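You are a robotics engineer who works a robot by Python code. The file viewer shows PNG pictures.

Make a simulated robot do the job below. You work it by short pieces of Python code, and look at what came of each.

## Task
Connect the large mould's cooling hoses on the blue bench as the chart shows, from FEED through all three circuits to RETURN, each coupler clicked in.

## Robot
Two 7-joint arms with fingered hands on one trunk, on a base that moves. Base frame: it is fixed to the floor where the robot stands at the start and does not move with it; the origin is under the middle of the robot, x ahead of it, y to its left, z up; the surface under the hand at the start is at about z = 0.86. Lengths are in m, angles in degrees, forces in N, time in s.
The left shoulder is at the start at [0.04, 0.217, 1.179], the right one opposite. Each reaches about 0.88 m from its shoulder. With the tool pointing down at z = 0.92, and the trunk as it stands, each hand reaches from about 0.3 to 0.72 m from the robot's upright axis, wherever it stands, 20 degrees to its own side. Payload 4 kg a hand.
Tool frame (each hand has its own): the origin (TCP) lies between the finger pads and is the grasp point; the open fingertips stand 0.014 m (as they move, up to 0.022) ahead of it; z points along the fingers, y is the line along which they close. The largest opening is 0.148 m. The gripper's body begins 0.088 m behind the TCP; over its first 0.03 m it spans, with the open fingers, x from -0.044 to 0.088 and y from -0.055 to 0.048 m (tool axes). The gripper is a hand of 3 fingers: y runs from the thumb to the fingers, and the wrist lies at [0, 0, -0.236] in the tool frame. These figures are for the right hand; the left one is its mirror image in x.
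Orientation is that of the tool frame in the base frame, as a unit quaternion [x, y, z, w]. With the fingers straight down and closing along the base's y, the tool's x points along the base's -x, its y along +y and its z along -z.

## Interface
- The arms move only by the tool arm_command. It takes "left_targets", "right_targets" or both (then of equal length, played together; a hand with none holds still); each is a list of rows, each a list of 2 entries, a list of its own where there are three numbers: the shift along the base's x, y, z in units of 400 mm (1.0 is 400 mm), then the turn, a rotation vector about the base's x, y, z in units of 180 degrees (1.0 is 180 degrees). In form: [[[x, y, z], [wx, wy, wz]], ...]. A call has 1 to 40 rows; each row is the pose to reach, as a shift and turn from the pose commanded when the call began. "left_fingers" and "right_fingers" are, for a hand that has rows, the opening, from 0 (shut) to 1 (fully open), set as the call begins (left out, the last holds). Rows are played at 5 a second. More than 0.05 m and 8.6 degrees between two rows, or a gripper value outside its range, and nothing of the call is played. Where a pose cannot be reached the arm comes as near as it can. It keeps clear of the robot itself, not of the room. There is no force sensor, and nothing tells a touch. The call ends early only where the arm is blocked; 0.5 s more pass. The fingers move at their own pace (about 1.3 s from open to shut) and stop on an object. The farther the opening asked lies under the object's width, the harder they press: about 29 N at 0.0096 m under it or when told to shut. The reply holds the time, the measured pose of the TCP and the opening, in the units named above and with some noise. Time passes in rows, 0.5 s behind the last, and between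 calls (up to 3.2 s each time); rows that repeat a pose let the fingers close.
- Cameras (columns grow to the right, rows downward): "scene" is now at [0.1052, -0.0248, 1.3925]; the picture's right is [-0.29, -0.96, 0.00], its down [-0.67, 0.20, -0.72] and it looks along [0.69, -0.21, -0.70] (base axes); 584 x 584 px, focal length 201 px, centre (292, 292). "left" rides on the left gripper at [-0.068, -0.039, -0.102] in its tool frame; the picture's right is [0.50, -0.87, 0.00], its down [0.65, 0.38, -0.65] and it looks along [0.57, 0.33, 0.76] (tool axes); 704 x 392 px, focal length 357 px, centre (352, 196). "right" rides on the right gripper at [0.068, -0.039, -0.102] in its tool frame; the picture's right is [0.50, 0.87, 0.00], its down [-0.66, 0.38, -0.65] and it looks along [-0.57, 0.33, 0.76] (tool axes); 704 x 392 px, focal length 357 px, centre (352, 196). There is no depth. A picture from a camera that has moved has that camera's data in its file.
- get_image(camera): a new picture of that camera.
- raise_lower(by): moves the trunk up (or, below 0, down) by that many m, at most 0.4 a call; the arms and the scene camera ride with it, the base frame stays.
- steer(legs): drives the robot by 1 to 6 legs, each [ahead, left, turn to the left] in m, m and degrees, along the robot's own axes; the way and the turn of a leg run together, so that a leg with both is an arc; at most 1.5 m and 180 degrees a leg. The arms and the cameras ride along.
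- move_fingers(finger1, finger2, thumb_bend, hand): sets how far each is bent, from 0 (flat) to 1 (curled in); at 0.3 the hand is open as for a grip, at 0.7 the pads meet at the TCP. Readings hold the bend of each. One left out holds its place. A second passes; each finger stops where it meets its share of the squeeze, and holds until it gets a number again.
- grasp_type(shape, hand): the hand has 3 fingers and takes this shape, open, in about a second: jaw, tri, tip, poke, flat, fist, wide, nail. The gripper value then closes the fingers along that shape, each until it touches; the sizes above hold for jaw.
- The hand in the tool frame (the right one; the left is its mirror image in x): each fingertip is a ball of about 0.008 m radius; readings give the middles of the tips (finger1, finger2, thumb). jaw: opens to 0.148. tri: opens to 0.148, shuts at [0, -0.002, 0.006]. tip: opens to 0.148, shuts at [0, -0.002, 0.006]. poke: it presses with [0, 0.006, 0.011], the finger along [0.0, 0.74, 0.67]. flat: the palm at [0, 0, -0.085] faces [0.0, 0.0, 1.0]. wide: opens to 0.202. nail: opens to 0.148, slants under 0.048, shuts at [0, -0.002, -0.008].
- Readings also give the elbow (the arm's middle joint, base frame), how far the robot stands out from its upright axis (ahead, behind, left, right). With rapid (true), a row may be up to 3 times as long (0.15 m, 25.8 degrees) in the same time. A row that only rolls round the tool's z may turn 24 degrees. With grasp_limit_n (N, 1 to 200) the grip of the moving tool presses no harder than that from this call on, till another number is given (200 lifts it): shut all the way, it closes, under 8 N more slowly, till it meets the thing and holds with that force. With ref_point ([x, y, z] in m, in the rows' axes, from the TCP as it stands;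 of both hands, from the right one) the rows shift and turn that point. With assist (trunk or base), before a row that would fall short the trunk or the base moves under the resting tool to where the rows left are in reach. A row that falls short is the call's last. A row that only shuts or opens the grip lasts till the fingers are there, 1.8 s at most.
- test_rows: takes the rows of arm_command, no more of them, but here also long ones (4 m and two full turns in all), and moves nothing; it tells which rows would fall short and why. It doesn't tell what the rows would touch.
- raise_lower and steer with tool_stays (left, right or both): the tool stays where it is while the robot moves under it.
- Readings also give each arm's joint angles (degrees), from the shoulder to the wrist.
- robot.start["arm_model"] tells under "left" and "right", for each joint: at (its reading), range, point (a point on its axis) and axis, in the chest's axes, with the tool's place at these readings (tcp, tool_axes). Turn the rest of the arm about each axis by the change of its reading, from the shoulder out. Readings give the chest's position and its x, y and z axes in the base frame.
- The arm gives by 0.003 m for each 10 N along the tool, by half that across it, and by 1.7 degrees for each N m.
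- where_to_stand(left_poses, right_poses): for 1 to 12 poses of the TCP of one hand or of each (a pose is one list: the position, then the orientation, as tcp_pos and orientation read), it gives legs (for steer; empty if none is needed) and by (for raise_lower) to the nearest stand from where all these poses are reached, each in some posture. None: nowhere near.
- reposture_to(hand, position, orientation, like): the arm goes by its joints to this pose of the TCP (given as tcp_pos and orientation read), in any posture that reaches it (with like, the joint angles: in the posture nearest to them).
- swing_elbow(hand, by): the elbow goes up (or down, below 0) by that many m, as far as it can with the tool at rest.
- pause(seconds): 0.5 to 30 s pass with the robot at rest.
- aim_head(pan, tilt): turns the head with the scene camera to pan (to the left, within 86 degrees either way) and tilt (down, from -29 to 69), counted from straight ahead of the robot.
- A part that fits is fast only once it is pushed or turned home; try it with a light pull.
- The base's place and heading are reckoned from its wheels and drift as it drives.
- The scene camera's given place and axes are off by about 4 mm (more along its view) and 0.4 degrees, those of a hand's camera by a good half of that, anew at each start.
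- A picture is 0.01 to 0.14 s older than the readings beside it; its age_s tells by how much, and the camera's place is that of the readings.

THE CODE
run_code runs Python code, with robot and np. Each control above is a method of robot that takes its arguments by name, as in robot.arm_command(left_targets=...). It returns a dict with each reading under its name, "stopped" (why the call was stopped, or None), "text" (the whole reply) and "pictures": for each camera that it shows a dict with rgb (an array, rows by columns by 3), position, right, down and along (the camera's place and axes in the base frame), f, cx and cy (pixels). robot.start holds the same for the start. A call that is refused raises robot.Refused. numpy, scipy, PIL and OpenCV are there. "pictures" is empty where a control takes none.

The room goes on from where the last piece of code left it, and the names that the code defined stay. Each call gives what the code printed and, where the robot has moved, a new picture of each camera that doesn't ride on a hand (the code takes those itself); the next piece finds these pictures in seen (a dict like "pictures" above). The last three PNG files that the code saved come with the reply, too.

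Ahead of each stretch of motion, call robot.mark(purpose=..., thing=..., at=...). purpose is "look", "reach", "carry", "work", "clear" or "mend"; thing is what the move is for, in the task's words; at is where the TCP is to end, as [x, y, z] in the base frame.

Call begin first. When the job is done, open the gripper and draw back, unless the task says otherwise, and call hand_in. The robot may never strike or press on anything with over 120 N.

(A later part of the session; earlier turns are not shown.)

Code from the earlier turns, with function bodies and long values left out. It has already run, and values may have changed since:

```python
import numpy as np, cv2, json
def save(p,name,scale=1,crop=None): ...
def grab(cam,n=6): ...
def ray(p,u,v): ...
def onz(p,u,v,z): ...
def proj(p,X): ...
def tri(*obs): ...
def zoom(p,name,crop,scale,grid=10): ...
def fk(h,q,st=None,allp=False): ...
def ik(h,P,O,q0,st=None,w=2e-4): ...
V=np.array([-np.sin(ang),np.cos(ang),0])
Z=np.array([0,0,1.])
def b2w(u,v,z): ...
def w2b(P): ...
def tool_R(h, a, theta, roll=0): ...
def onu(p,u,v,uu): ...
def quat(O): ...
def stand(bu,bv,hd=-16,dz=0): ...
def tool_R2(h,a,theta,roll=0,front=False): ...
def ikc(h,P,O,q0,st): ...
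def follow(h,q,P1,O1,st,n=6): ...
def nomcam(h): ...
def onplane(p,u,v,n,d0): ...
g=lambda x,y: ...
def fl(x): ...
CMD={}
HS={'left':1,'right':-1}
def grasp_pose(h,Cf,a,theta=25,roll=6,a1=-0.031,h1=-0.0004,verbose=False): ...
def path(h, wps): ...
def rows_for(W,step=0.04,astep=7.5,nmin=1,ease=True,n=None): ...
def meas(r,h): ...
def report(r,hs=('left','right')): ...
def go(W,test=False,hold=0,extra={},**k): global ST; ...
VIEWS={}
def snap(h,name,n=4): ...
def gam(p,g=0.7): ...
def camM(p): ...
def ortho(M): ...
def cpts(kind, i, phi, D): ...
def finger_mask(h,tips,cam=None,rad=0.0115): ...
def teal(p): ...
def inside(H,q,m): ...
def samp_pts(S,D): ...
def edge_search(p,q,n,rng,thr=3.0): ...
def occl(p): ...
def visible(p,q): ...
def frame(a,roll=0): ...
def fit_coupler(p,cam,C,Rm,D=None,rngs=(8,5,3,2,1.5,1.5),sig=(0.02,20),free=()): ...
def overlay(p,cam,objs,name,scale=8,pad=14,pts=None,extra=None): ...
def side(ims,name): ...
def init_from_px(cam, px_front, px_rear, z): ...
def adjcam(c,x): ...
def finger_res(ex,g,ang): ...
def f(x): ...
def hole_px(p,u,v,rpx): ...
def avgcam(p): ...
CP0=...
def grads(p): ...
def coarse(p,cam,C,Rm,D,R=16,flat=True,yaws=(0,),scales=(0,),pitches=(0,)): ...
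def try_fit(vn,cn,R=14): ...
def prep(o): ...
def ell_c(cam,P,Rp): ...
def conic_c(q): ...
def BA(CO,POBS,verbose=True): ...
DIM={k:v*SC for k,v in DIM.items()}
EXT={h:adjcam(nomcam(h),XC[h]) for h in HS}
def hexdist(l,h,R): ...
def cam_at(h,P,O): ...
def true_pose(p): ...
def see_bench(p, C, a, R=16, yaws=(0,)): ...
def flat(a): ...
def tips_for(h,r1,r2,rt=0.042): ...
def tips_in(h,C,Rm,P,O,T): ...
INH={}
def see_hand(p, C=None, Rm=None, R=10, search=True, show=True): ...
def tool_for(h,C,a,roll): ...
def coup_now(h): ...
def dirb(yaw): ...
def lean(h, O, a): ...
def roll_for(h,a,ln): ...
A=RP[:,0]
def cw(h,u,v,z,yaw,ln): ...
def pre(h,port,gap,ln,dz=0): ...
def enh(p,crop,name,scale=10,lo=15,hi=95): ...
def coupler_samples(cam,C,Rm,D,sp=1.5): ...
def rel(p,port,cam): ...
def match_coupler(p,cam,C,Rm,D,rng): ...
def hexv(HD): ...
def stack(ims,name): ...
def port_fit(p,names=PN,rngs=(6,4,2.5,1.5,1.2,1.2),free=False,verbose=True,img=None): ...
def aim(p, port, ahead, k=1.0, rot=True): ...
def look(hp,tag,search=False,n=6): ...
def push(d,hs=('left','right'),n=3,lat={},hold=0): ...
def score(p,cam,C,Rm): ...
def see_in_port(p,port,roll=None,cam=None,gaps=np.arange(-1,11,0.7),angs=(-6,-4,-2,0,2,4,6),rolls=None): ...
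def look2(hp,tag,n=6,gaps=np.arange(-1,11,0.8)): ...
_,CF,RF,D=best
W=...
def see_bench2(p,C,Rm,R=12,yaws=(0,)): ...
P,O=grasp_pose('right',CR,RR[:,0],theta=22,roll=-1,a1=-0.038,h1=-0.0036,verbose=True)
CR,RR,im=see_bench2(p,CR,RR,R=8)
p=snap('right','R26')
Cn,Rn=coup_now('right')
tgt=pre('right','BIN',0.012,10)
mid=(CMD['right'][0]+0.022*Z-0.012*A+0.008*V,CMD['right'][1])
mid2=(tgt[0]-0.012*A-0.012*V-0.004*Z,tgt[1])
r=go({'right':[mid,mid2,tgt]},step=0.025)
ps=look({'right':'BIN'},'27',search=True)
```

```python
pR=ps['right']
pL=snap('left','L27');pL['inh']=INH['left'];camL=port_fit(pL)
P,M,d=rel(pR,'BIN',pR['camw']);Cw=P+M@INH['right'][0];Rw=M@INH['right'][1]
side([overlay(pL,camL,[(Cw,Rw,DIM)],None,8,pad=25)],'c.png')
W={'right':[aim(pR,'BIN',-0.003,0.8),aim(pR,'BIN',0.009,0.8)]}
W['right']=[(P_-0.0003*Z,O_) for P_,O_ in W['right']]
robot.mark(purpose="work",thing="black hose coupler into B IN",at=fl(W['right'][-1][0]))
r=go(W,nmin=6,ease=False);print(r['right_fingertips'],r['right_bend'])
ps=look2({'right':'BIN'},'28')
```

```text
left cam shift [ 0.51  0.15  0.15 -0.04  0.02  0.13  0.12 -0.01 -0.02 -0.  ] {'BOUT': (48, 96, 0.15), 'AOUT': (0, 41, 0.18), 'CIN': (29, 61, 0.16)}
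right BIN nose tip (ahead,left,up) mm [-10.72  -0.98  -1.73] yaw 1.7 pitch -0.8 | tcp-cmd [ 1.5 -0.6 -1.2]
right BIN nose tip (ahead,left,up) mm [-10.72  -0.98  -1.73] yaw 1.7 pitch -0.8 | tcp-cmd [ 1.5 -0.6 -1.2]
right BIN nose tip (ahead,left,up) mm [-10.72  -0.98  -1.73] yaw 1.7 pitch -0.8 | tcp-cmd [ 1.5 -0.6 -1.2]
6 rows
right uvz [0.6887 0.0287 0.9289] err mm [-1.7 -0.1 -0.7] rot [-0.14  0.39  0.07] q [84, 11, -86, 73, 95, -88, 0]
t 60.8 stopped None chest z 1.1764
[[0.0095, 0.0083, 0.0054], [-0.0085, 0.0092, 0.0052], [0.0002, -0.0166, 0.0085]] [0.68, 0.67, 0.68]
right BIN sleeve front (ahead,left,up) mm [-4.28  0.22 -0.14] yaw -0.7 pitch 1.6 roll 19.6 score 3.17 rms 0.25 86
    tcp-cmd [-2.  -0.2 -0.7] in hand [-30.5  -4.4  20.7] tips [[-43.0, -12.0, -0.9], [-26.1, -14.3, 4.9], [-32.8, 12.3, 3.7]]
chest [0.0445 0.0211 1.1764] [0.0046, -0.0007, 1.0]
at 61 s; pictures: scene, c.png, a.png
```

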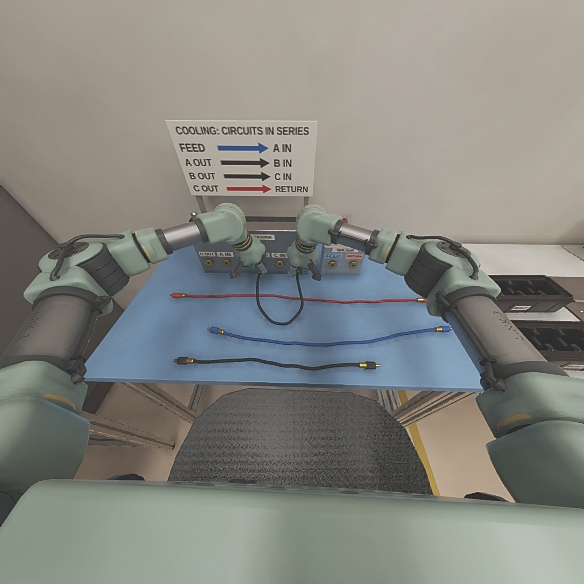

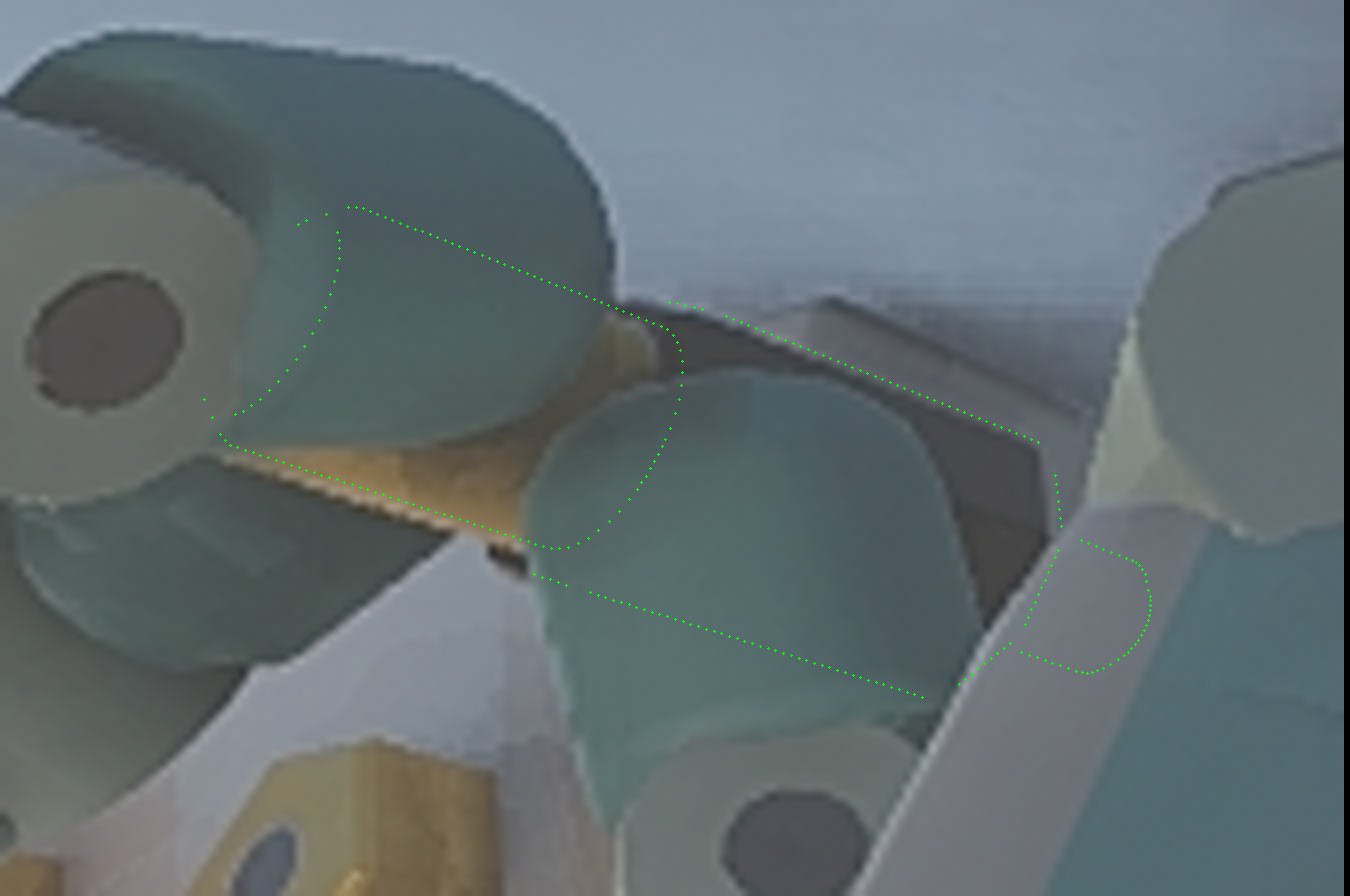

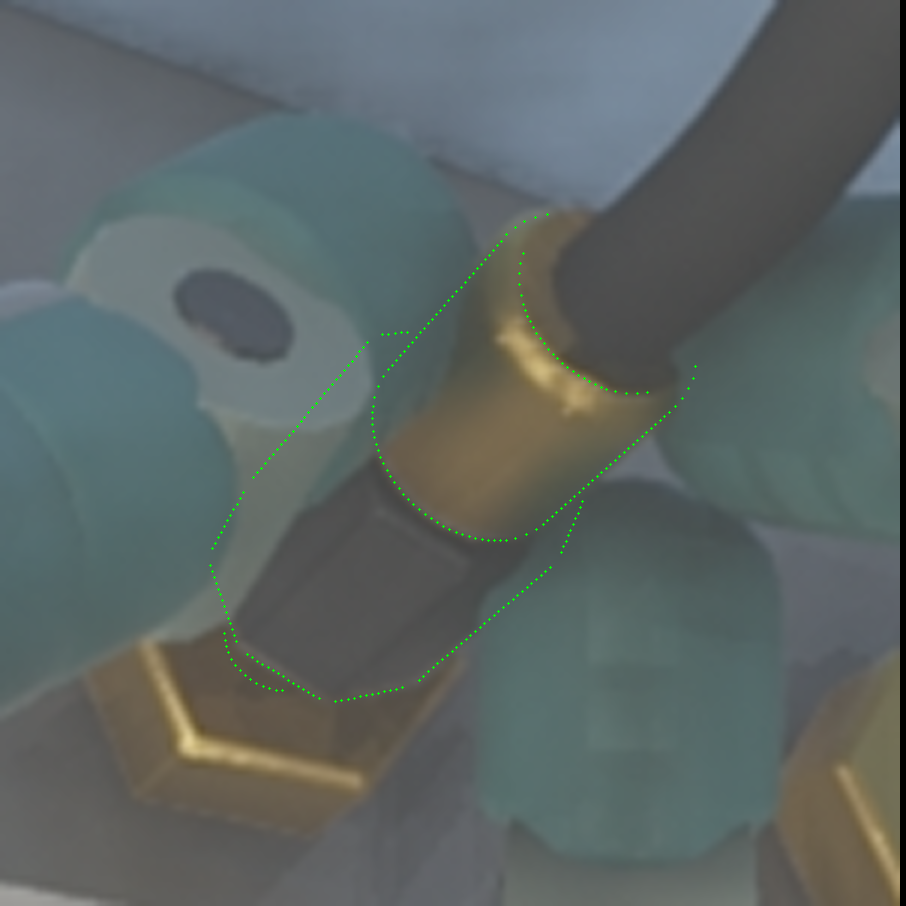

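```python
def cross_view(tag,port='BIN',h='right',o='left'):
    pL=snap(o,o[0].upper()+tag+'x');pL['inh']=INH[o];camL=port_fit(pL,verbose=False);p=ps[h]
    M=camM(p['camw'])@camM(EXT[h]).T;P=p['camw']['position']-M@EXT[h]['position']
    return overlay(pL,camL,[(P+M@INH[h][0],M@INH[h][1],DIM)],None,6,pad=20)
i1=cross_view('28')
robot.mark(purpose="work",thing="black hose coupler into B IN",at=fl(CMD['right'][0]+A*0.006))
r=push(0.006,('right',),n=3,lat={'right':(0,0.5)});print(r['right_fingertips'],r['right_bend'])
ps=look2({'right':'BIN'},'29');side([i1,cross_view('29')],'c.png')
```

```text
3 rows
right uvz [0.6912 0.0297 0.93  ] err mm [-5.2  0.8 -0.1] rot [-0.05  0.63  0.1 ] q [84, 10, -85, 71, 95, -88, -1]
t 61.7 stopped None chest z 1.1766
[[0.0097, 0.0079, 0.0065], [-0.0085, 0.0092, 0.0052], [0.0002, -0.0166, 0.0085]] [0.68, 0.68, 0.68]
right BIN sleeve front (ahead,left,up) mm [-2.25  0.41 -0.  ] yaw -0.8 pitch 1.3 roll 17.8 score 3.06 rms 0.26 83
    tcp-cmd [-5.1  0.3 -0.8] in hand [-29.7  -4.8  20.5] tips [[-42.0, -11.8, -1.6], [-25.3, -14.5, 5.3], [-31.9, 12.0, 3.3]]
chest [0.0426 0.0224 1.1766] [0.0036, -0.0006, 1.0]
at 62 s; pictures: scene, a.png, c.png
```

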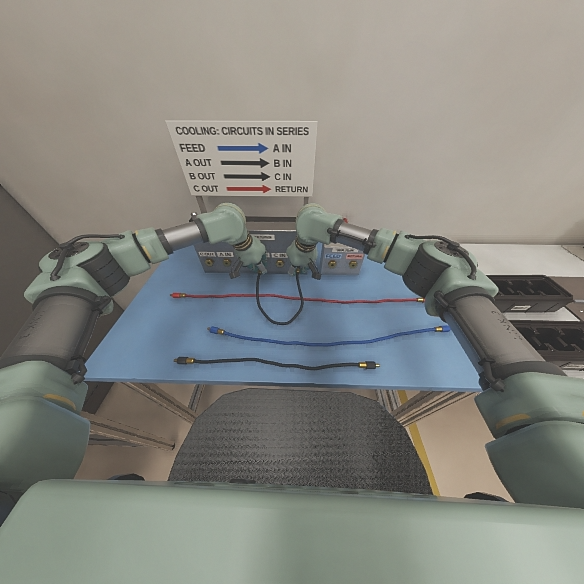

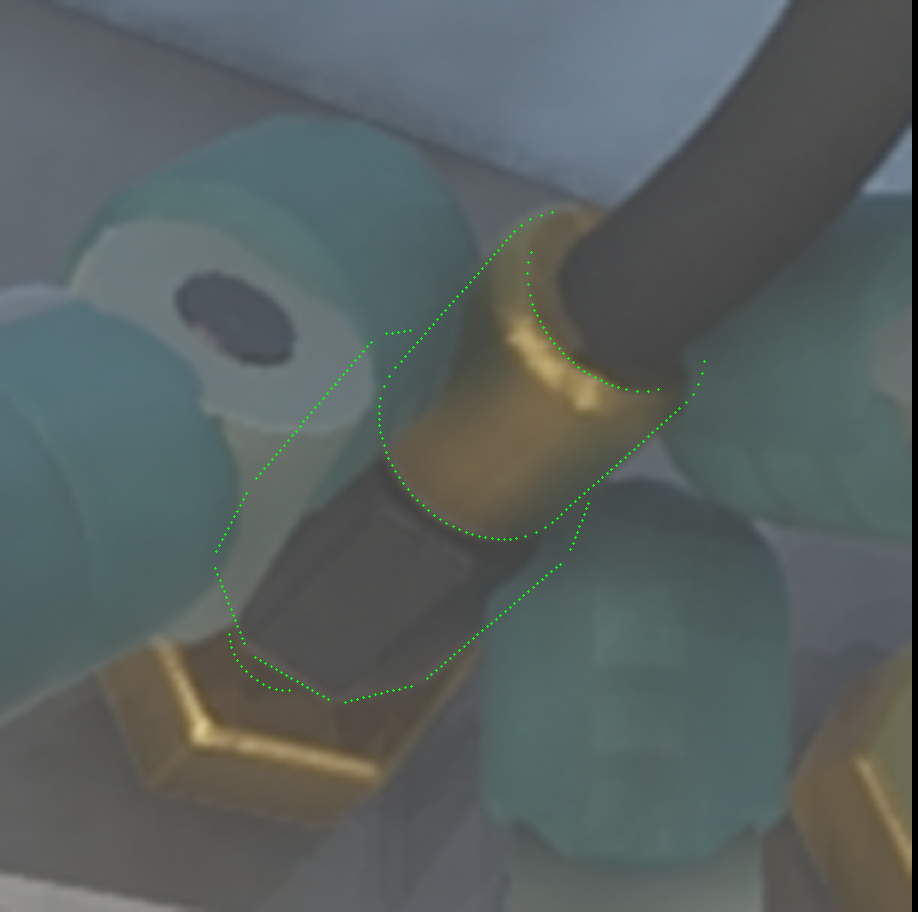

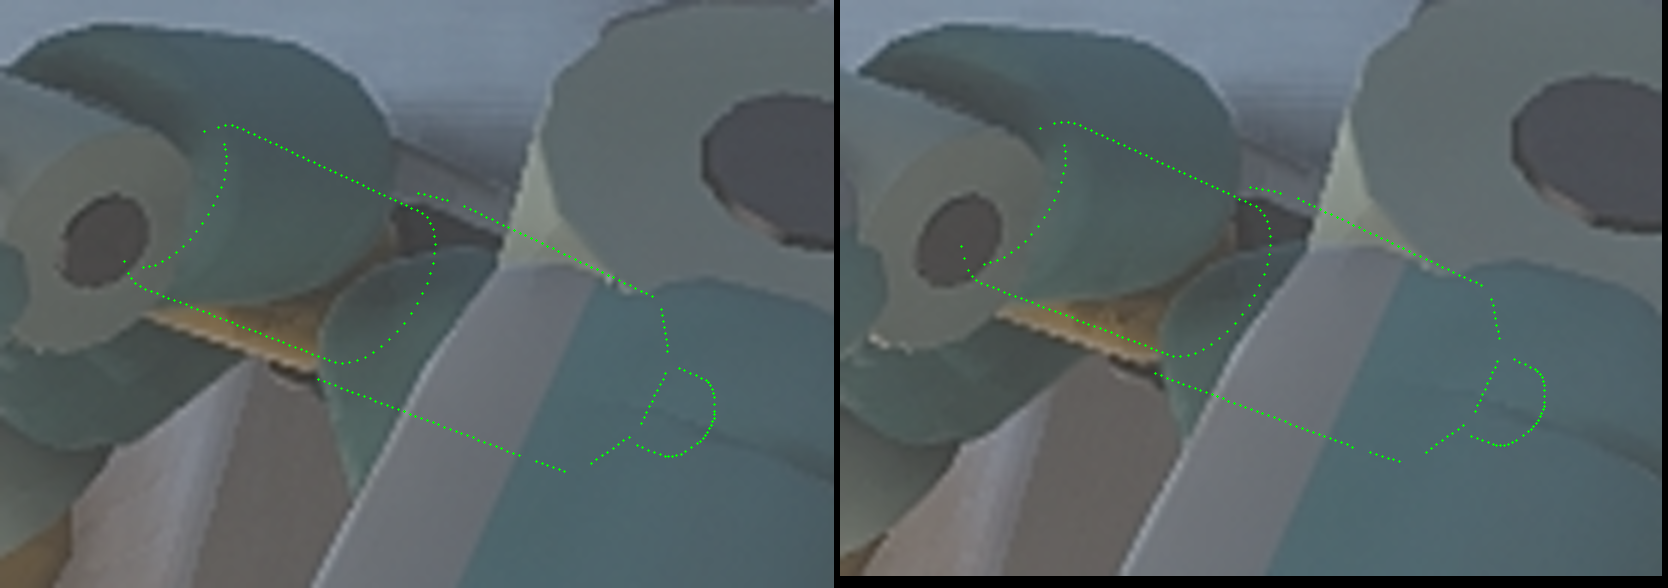

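```python
robot.mark(purpose="work",thing="black hose coupler into B IN",at=fl(CMD['right'][0]+A*0.005))
r=push(0.005,('right',),n=3,lat={'right':(0,-1.3)});print(r['right_fingertips'],r['right_bend'])
ps=look2({'right':'BIN'},'30');side([cross_view('30')],'c.png')
```

```text
3 rows
right uvz [0.6973 0.0299 0.9308] err mm [-4.1  1.1  2. ] rot [-0.05  0.63  0.1 ] q [84, 10, -85, 69, 95, -87, -3]
t 62.8 stopped None chest z 1.1766
[[0.0112, 0.0071, 0.0073], [-0.0081, 0.0075, 0.0063], [0.0, -0.018, 0.0098]] [0.67, 0.69, 0.68]
right BIN sleeve front (ahead,left,up) mm [1.69 0.44 0.02] yaw 0.6 pitch 2.7 roll 18.1 score 2.79 rms 0.23 71
    tcp-cmd [-4.1  0.3 -0.3] in hand [-28.1  -4.6  18.9] tips [[-40.8, -11.7, -2.9], [-22.8, -13.1, 3.9], [-29.6, 13.0, 2.1]]
chest [0.0428 0.0226 1.1766] [0.0038, -0.0005, 1.0]
at 63 s; pictures: scene, a.png, c.png
```

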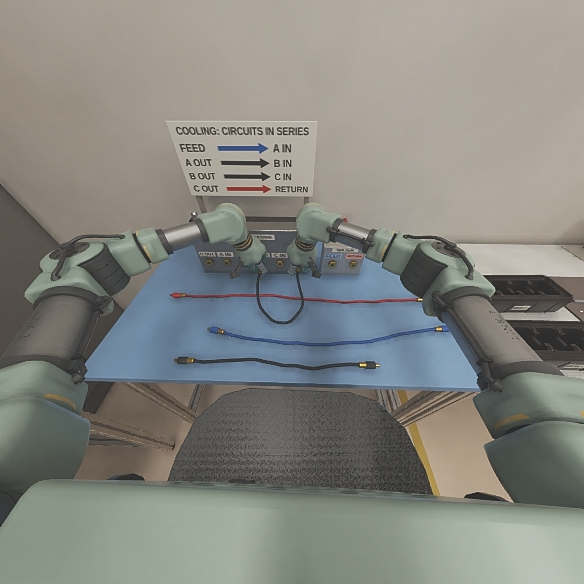

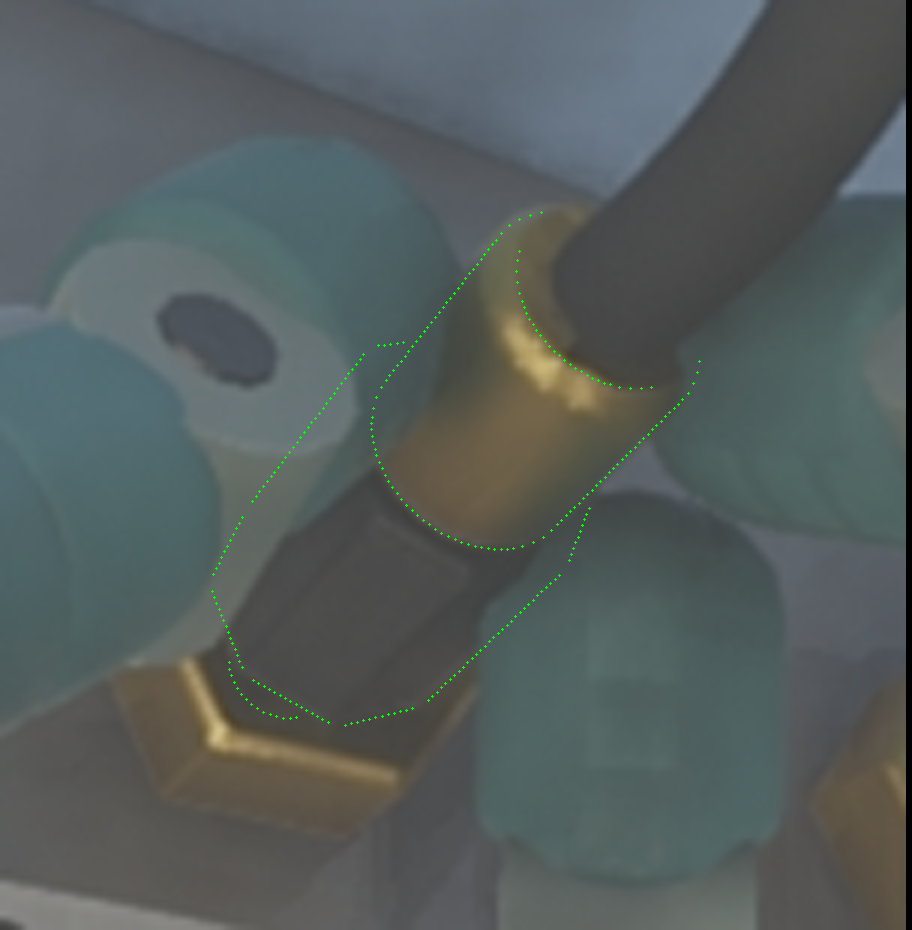

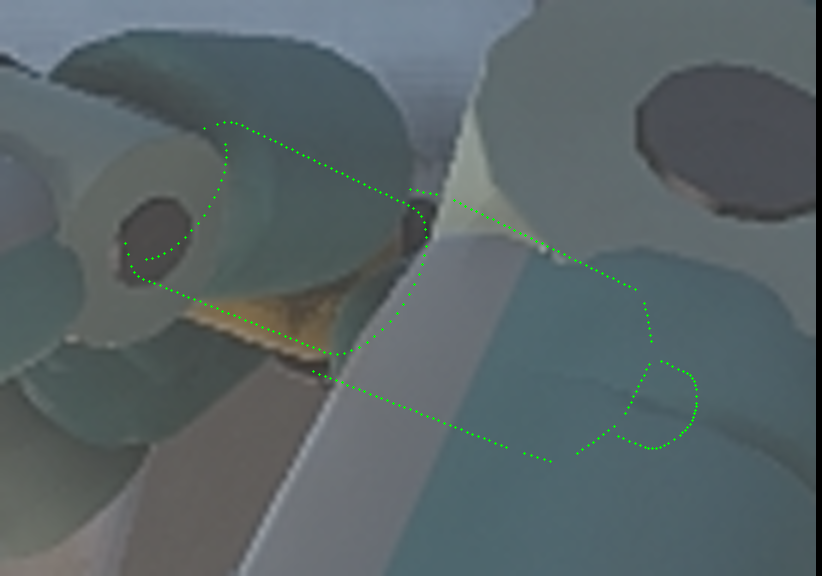

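```python
robot.mark(purpose="work",thing="black hose coupler at B IN, light pull",at=fl(CMD['right'][0]-A*0.009))
r=push(-0.009,('right',),n=3,lat={'right':(0,0.3)});print(r['right_fingertips'],r['right_bend'])
ps=look2({'right':'BIN'},'31',gaps=np.arange(-2.5,7,0.8));side([cross_view('31')],'c.png')
```

```text
3 rows
right uvz [0.6952 0.0288 0.9291] err mm [ 2.8 -0.  -0. ] rot [-0.18 -0.09  0.  ] q [84, 10, -85, 72, 94, -87, -1]
t 63.8 stopped None chest z 1.1761
[[0.0093, 0.0071, 0.0063], [-0.0087, 0.009, 0.0064], [-0.0003, -0.0176, 0.0094]] [0.68, 0.68, 0.68]
right BIN sleeve front (ahead,left,up) mm [1.46 0.14 0.05] yaw 0.6 pitch 1.4 roll 17.0 score 2.69 rms 0.21 58
    tcp-cmd [ 3.5  0.  -0.5] in hand [-28.9  -4.6  19.8] tips [[-40.5, -11.8, -2.1], [-23.5, -14.4, 3.7], [-30.6, 12.7, 1.7]]
chest [0.0469 0.024  1.1761] [0.0068, -0.0012, 1.0]
at 64 s; pictures: scene, a.png, c.png
```

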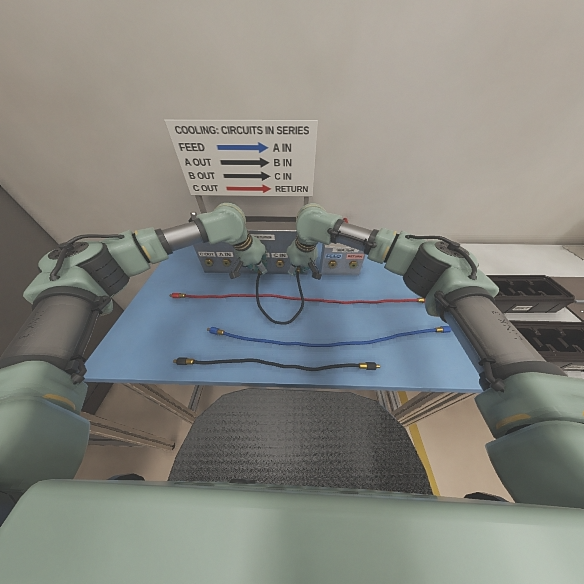

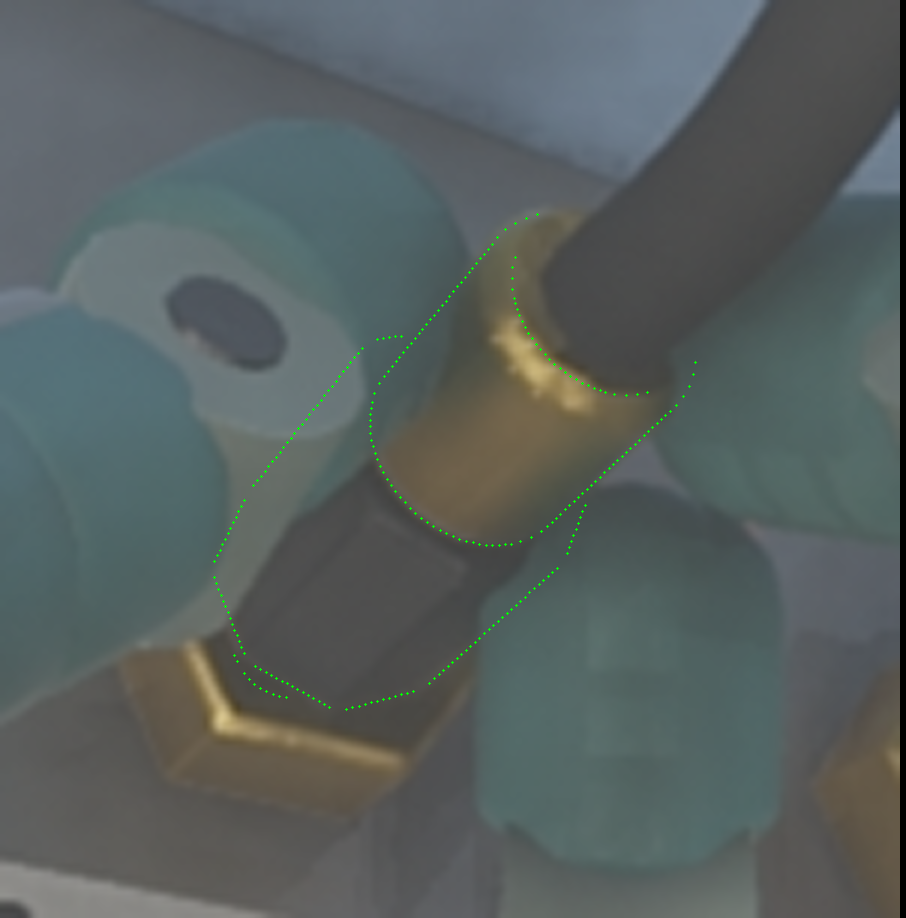

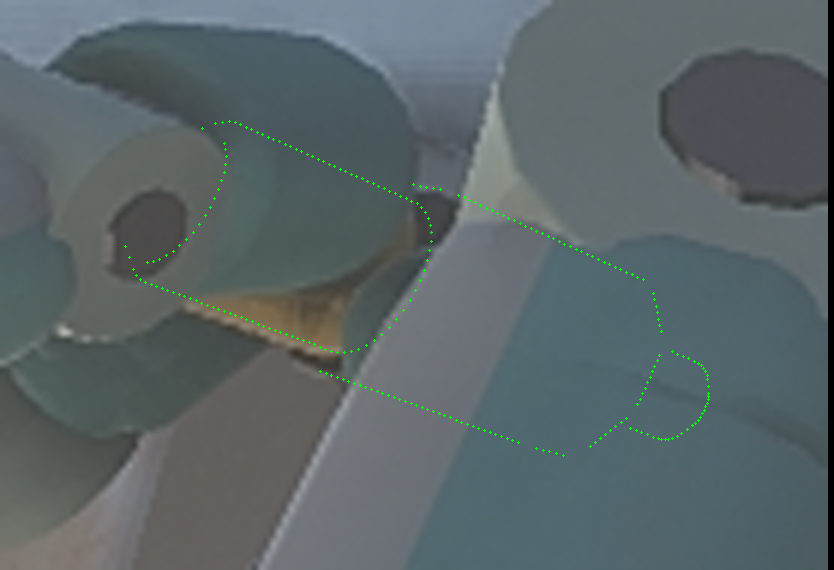

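```python
import inspect
pS=grab('scene');save(pS,'a.png',2)
pL=snap('left','Lnow');pR=snap('right','Rnow');save(pL,'b.png',2);save(pR,'c.png',2)
```

```text
at 64 s; pictures: a.png, b.png, c.png
```

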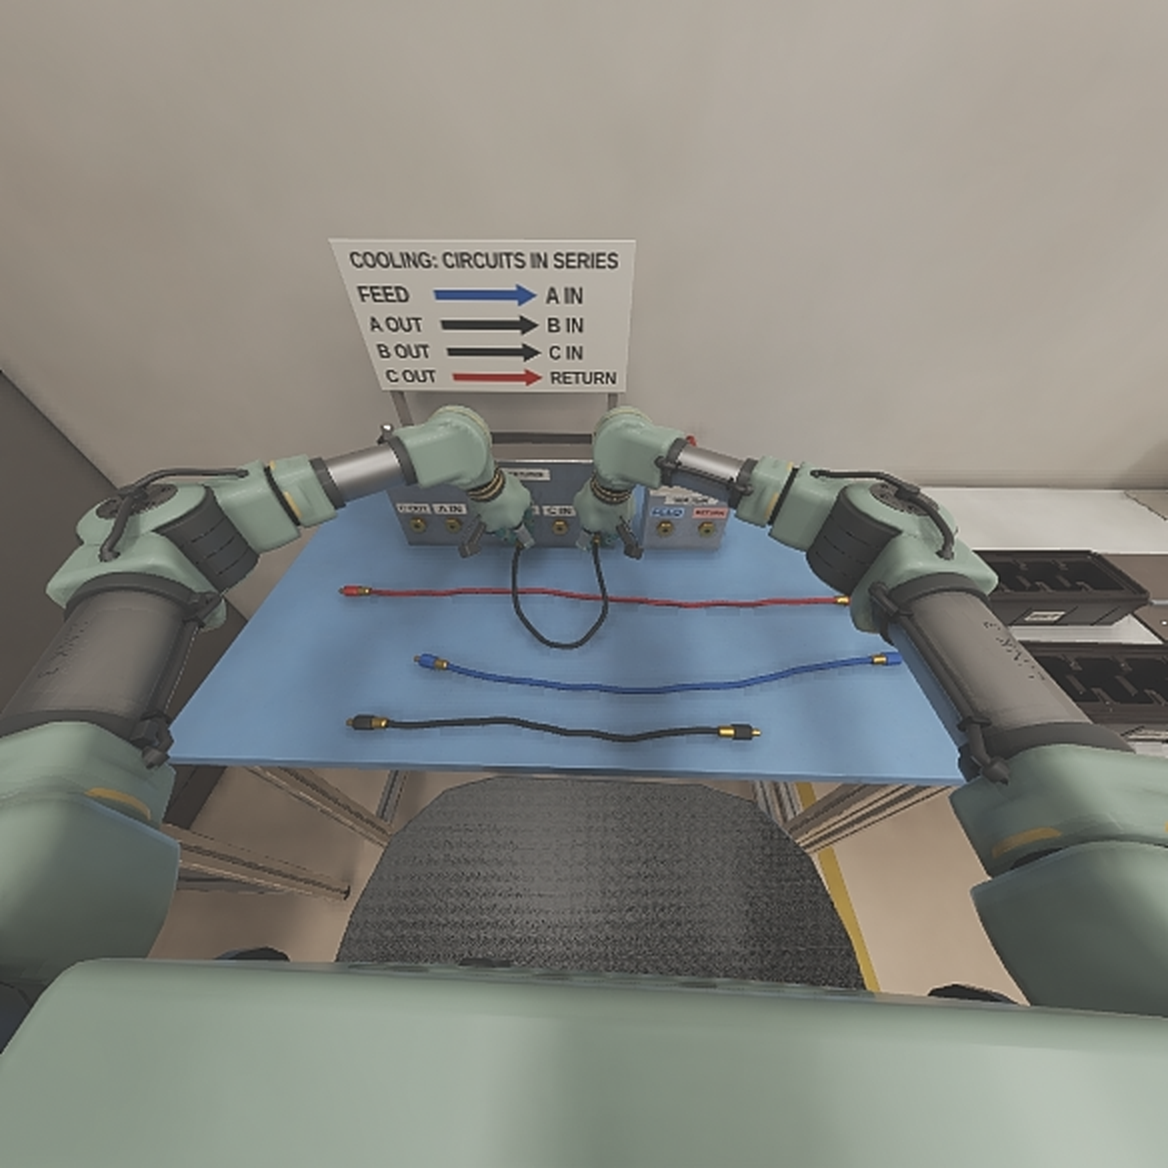

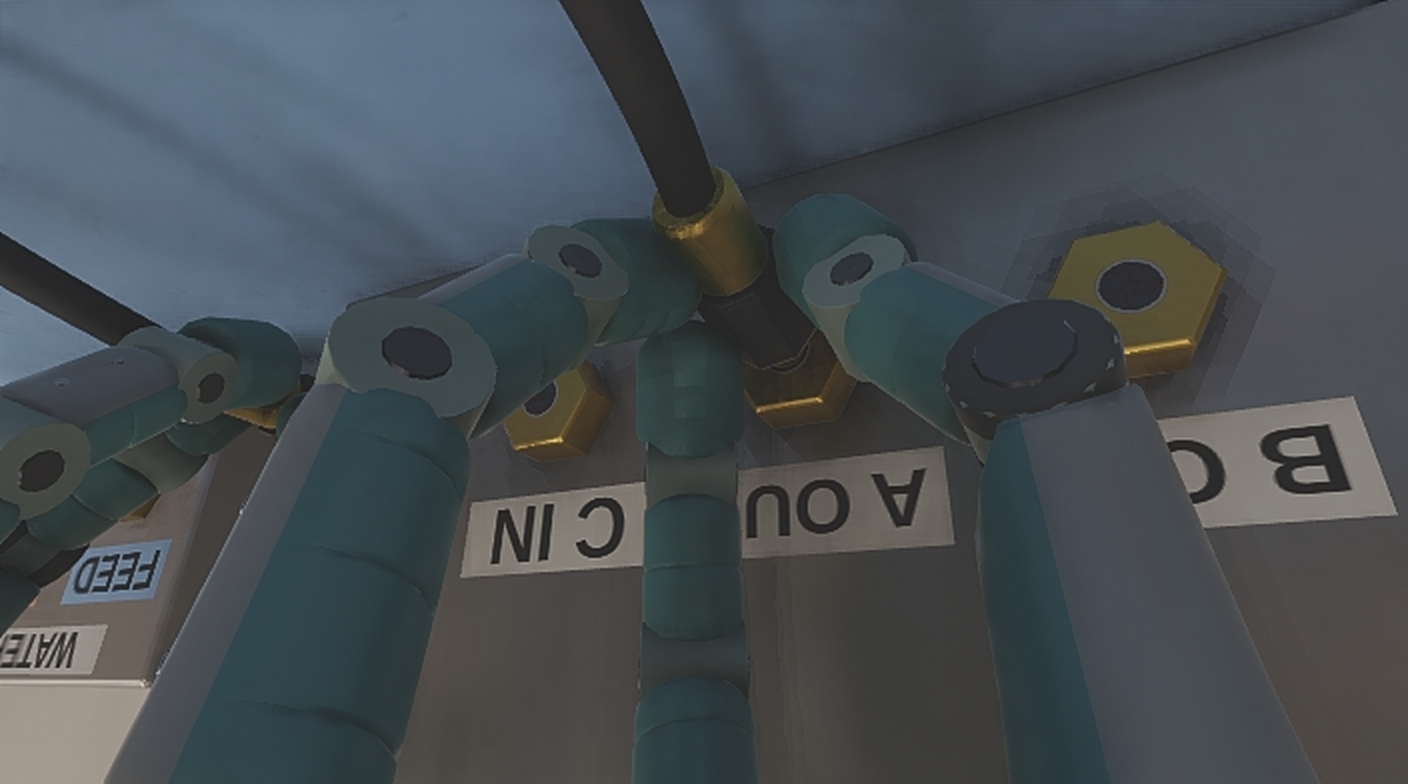

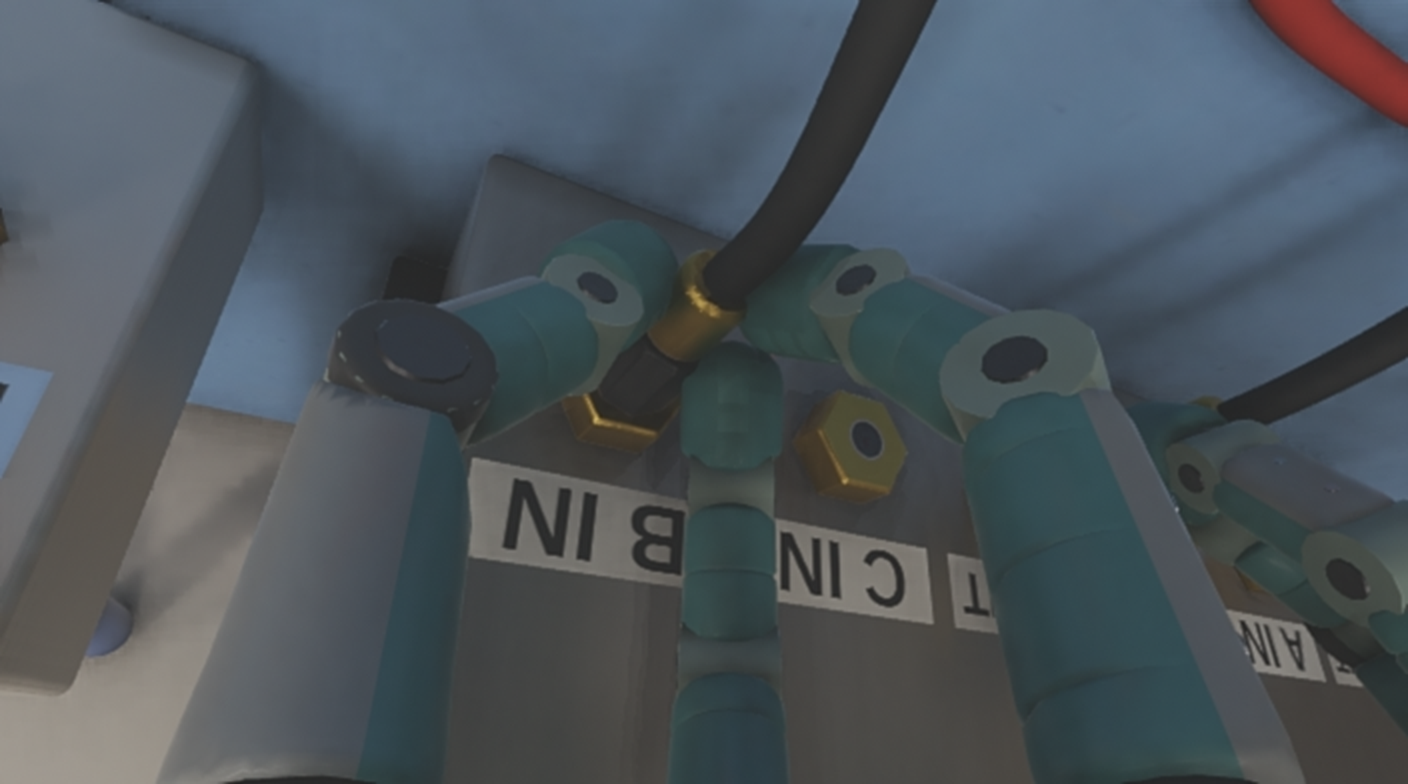

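```python
print(list(VIEWS.keys()))
for k in VIEWS:
    p=VIEWS[k]
    if isinstance(p,dict) and 'cmd' in p and p.get('cam')=='right': print(k,w2b(p['cmd'][0]),w2b(p['cmd'][1][:,2]).round(2),p['st']['right_bend'] if 'right_bend' in p['st'] else None)
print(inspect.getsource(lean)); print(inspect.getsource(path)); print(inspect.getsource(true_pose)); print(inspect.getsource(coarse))
print(HS, CP0)
```

```text
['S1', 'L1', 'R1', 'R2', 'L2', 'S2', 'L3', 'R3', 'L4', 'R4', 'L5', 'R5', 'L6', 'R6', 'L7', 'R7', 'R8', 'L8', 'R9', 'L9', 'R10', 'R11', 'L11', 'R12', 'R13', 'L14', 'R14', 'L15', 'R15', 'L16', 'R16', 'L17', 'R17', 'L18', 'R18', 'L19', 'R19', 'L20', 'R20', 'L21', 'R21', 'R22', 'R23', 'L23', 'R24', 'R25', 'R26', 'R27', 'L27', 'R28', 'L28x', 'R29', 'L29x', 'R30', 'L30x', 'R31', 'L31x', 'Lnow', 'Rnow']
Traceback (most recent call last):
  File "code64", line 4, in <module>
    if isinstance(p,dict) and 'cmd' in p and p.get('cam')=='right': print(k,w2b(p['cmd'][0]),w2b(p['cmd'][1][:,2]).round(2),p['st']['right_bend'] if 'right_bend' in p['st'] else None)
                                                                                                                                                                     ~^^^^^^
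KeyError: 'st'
at 64 s; pictures: none, as the robot has not moved
```

```python
for k in VIEWS:
    p=VIEWS[k]
    if isinstance(p,dict) and 'cmd' in p and 'st' in p and p.get('cam')=='right': print(k,w2b(p['cmd'][0]),w2b(p['cmd'][1][:,2]).round(2),w2b(p['cmd'][1][:,0]).round(2),p['st'].get('right_bend'),p['st']['right_fingertips'])
print(HS, CP0)
side([VIEWS['R22']['rgb'].astype(np.uint8),VIEWS['R23']['rgb'].astype(np.uint8)],'a.png')
side([VIEWS['R24']['rgb'].astype(np.uint8),VIEWS['R25']['rgb'].astype(np.uint8)],'b.png')
```

```text
R4 [ 0.5766 -0.3251  0.9299] [ 0.14 -0.42 -0.9 ] [-0.04  0.9  -0.43] [0.68, 0.69, 0.52] [[0.0106, 0.0062, 0.0058], [-0.0091, 0.0048, 0.0062], [-0.0001, -0.0419, 0.0054]]
R5 [ 0.5766 -0.3251  0.9299] [ 0.14 -0.42 -0.9 ] [-0.04  0.9  -0.43] [0.68, 0.69, 0.52] [[0.0106, 0.0062, 0.0058], [-0.0091, 0.0048, 0.0062], [-0.0001, -0.0419, 0.0054]]
R6 [ 0.575  -0.3361  0.8842] [ 0.15 -0.42 -0.9 ] [-0.1   0.89 -0.44] [0.68, 0.69, 0.52] [[0.0106, 0.0062, 0.0058], [-0.0091, 0.0048, 0.0062], [-0.0001, -0.0419, 0.0054]]
R7 [ 0.5712 -0.3355  0.877 ] [ 0.12 -0.42 -0.9 ] [-0.06  0.9  -0.43] [0.68, 0.69, 0.52] [[0.0106, 0.0062, 0.0058], [-0.0091, 0.0048, 0.0062], [-0.0005, -0.041, 0.0058]]
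R8 [ 0.5712 -0.3355  0.877 ] [ 0.12 -0.42 -0.9 ] [-0.06  0.9  -0.43] [0.68, 0.69, 0.62] [[0.0094, 0.0052, 0.0064], [-0.0091, 0.0048, 0.0062], [0.0004, -0.0258, 0.0082]]
R9 [ 0.5762 -0.3155  0.912 ] [ 0.12 -0.42 -0.9 ] [-0.06  0.9  -0.43] [0.69, 0.69, 0.66] [[0.0092, 0.0043, 0.0053], [-0.0099, 0.0043, 0.0058], [0.0, -0.0177, 0.0062]]
R10 [ 0.5762 -0.3155  0.912 ] [ 0.12 -0.42 -0.9 ] [-0.06  0.9  -0.43] [0.69, 0.69, 0.66] [[0.0092, 0.0043, 0.0053], [-0.0099, 0.0043, 0.0058], [0.0, -0.0177, 0.0062]]
R11 [ 0.5762 -0.3155  0.912 ] [ 0.12 -0.42 -0.9 ] [-0.06  0.9  -0.43] [0.69, 0.69, 0.52] [[0.0092, 0.0043, 0.0053], [-0.0099, 0.0043, 0.0058], [0.0001, -0.0411, 0.006]]
R12 [ 0.5751 -0.3323  0.8765] [ 0.09 -0.42 -0.91] [-0.18  0.89 -0.43] [0.69, 0.69, 0.52] [[0.0083, 0.0045, 0.0064], [-0.0099, 0.0043, 0.0058], [0.0001, -0.0411, 0.006]]
R13 [ 0.5751 -0.3323  0.8765] [ 0.09 -0.42 -0.91] [-0.18  0.89 -0.43] [0.67, 0.67, 0.69] [[0.0091, 0.0102, 0.0058], [-0.0089, 0.0094, 0.0073], [-0.0002, -0.0183, 0.0098]]
R14 [ 0.5801 -0.3073  0.9165] [ 0.09 -0.42 -0.91] [-0.18  0.89 -0.43] [0.68, 0.68, 0.69] [[0.0103, 0.0084, 0.0054], [-0.0078, 0.0087, 0.006], [0.0004, -0.0188, 0.0106]]
R15 [0.6683 0.0282 0.9315] [ 0.44  0.2  -0.87] [-0.9   0.1  -0.43] [0.68, 0.68, 0.68] [[0.0099, 0.0072, 0.006], [-0.0078, 0.0087, 0.006], [0.0004, -0.0188, 0.0106]]
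R16 [0.688  0.0275 0.9326] [ 0.43  0.19 -0.88] [-0.9   0.12 -0.42] [0.68, 0.68, 0.68] [[0.0099, 0.0072, 0.006], [-0.0078, 0.0087, 0.006], [0.0004, -0.0188, 0.0106]]
R17 [0.6974 0.0277 0.9328] [ 0.43  0.19 -0.88] [-0.9   0.12 -0.42] [0.68, 0.68, 0.68] [[0.0099, 0.0072, 0.006], [-0.0078, 0.0087, 0.006], [-0.0006, -0.0189, 0.0116]]
R18 [0.7034 0.0277 0.9328] [ 0.43  0.19 -0.88] [-0.9   0.12 -0.42] [0.68, 0.68, 0.68] [[0.0099, 0.0072, 0.006], [-0.0071, 0.0083, 0.0072], [-0.0006, -0.0189, 0.0116]]
R19 [0.7114 0.0278 0.9328] [ 0.43  0.19 -0.88] [-0.9   0.12 -0.42] [0.67, 0.7, 0.68] [[0.0117, 0.006, 0.006], [-0.005, 0.0076, 0.0062], [-0.0006, -0.0189, 0.0116]]
R20 [0.7114 0.0278 0.9328] [ 0.43  0.19 -0.88] [-0.9   0.12 -0.42] [0.62, 0.69, 0.68] [[0.0215, 0.0064, 0.0065], [-0.0062, 0.009, 0.0078], [0.0003, -0.019, 0.0111]]
R21 [0.7064 0.0277 0.9328] [ 0.43  0.19 -0.88] [-0.9   0.12 -0.42] [0.63, 0.68, 0.68] [[0.0196, 0.0065, 0.007], [-0.0117, 0.005, 0.0057], [0.0003, -0.019, 0.0111]]
R22 [0.7064 0.0277 0.9328] [ 0.43  0.19 -0.88] [-0.9   0.12 -0.42] [0.71, 0.69, 0.55] [[0.0197, -0.0125, -0.0027], [-0.0078, 0.0048, 0.006], [0.0006, -0.0445, 0.0093]]
R23 [0.7064 0.0277 0.9328] [ 0.43  0.19 -0.88] [-0.9   0.12 -0.42] [0.71, 0.69, 0.55] [[0.0191, -0.0132, -0.0033], [-0.0078, 0.0048, 0.006], [0.0001, -0.0365, 0.0058]]
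R24 [ 0.6888 -0.0152  0.884 ] [ 0.34  0.05 -0.94] [-0.94 -0.05 -0.34] [0.69, 0.68, 0.54] [[0.0091, 0.0046, 0.0067], [-0.0106, 0.0058, 0.0064], [-0.0004, -0.0387, 0.0062]]
R25 [ 0.688  -0.0211  0.8786] [ 0.31 -0.01 -0.95] [-0.95 -0.04 -0.31] [0.69, 0.68, 0.54] [[0.0091, 0.0046, 0.0067], [-0.0106, 0.0058, 0.0064], [-0.0004, -0.0387, 0.0062]]
R26 [ 0.688  -0.0211  0.8786] [ 0.31 -0.01 -0.95] [-0.95 -0.04 -0.31] [0.67, 0.66, 0.69] [[0.0089, 0.0087, 0.0069], [-0.0107, 0.0096, 0.0072], [-0.0001, -0.0151, 0.0091]]
R27 [0.6705 0.0265 0.9291] [ 0.34  0.16 -0.92] [-0.94  0.02 -0.35] [0.68, 0.67, 0.69] [[0.0095, 0.0083, 0.0054], [-0.0098, 0.0086, 0.0071], [0.0, -0.0155, 0.0088]]
R28 [0.6904 0.0288 0.9296] [ 0.36  0.15 -0.92] [-0.93  0.05 -0.36] [0.68, 0.67, 0.68] [[0.0095, 0.0083, 0.0054], [-0.0085, 0.0092, 0.0052], [0.0002, -0.0166, 0.0085]]
R29 [0.6964 0.0289 0.9301] [ 0.36  0.15 -0.92] [-0.93  0.05 -0.36] [0.68, 0.68, 0.68] [[0.0097, 0.0079, 0.0065], [-0.0085, 0.0092, 0.0052], [0.0002, -0.0166, 0.0085]]
R30 [0.7014 0.0289 0.9288] [ 0.36  0.15 -0.92] [-0.93  0.05 -0.36] [0.67, 0.69, 0.68] [[0.0112, 0.0071, 0.0073], [-0.0081, 0.0075, 0.0063], [0.0, -0.018, 0.0098]]
R31 [0.6924 0.0289 0.9291] [ 0.36  0.15 -0.92] [-0.93  0.05 -0.36] [0.68, 0.68, 0.68] [[0.0093, 0.0071, 0.0063], [-0.0087, 0.009, 0.0064], [-0.0003, -0.0176, 0.0094]]
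Rnow [0.6924 0.0289 0.9291] [ 0.36  0.15 -0.92] [-0.93  0.05 -0.36] [0.68, 0.68, 0.68] [[0.0093, 0.0071, 0.0063], [-0.0087, 0.009, 0.0064], [-0.0003, -0.0176, 0.0094]]
{'left': 1, 'right': -1} {'redL': (0.609, 0.455, 1), 'redR': (0.615, -0.426, -1), 'blk2L': (0.551, 0.16, 1), 'blk2R': (0.565, -0.361, -1), 'blueL': (0.469, 0.284, 1), 'blueR': (0.5, -0.439, -1), 'blk1L': (0.375, 0.338, 1), 'blk1R': (0.379, -0.183, -1)}
at 64 s; pictures: a.png, b.png
```

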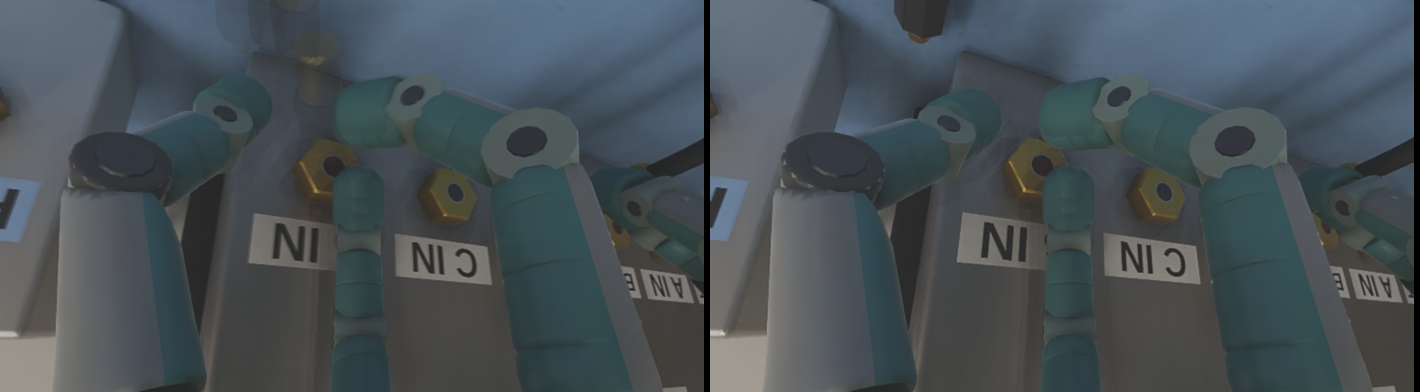

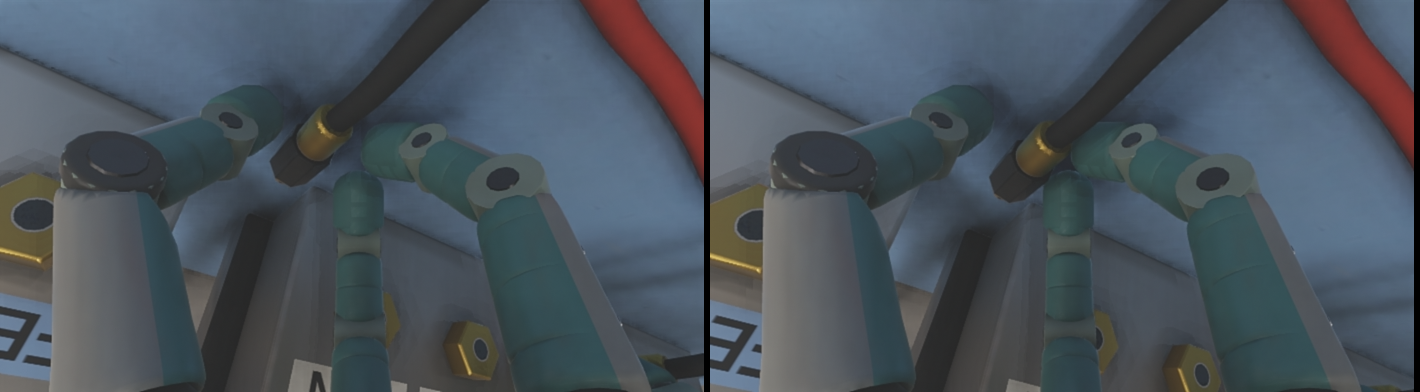

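```python
robot.mark(purpose='clear',thing='black hose coupler at B IN',at=fl(CMD['right'][0]))
r=robot.move_fingers(finger1=0.697,finger2=0.681,thumb_bend=0.53,hand='right');ST=r
print(r['right_bend'],r['right_fingertips'],r['stopped']);report(r)
pR=snap('right','R32');save(pR,'a.png',2)
```

```text
[0.7, 0.68, 0.52] [[0.0095, 0.0006, 0.0061], [-0.0109, 0.0029, 0.0068], [-0.0001, -0.0455, 0.0077]] None
left uvz [0.6954 0.1543 0.9342] err mm [ 0.1  0.4 -0.7] rot [ 0.16  0.18 -0.19] q [86, 32, -87, 84, 96, -79, -7]
right uvz [0.6911 0.0335 0.9315] err mm [-1.3  4.6  2.4] rot [0.2  0.05 0.43] q [84, 10, -85, 72, 95, -87, -1]
t 64.8 stopped None chest z 1.1759
at 65 s; pictures: scene, a.png
```

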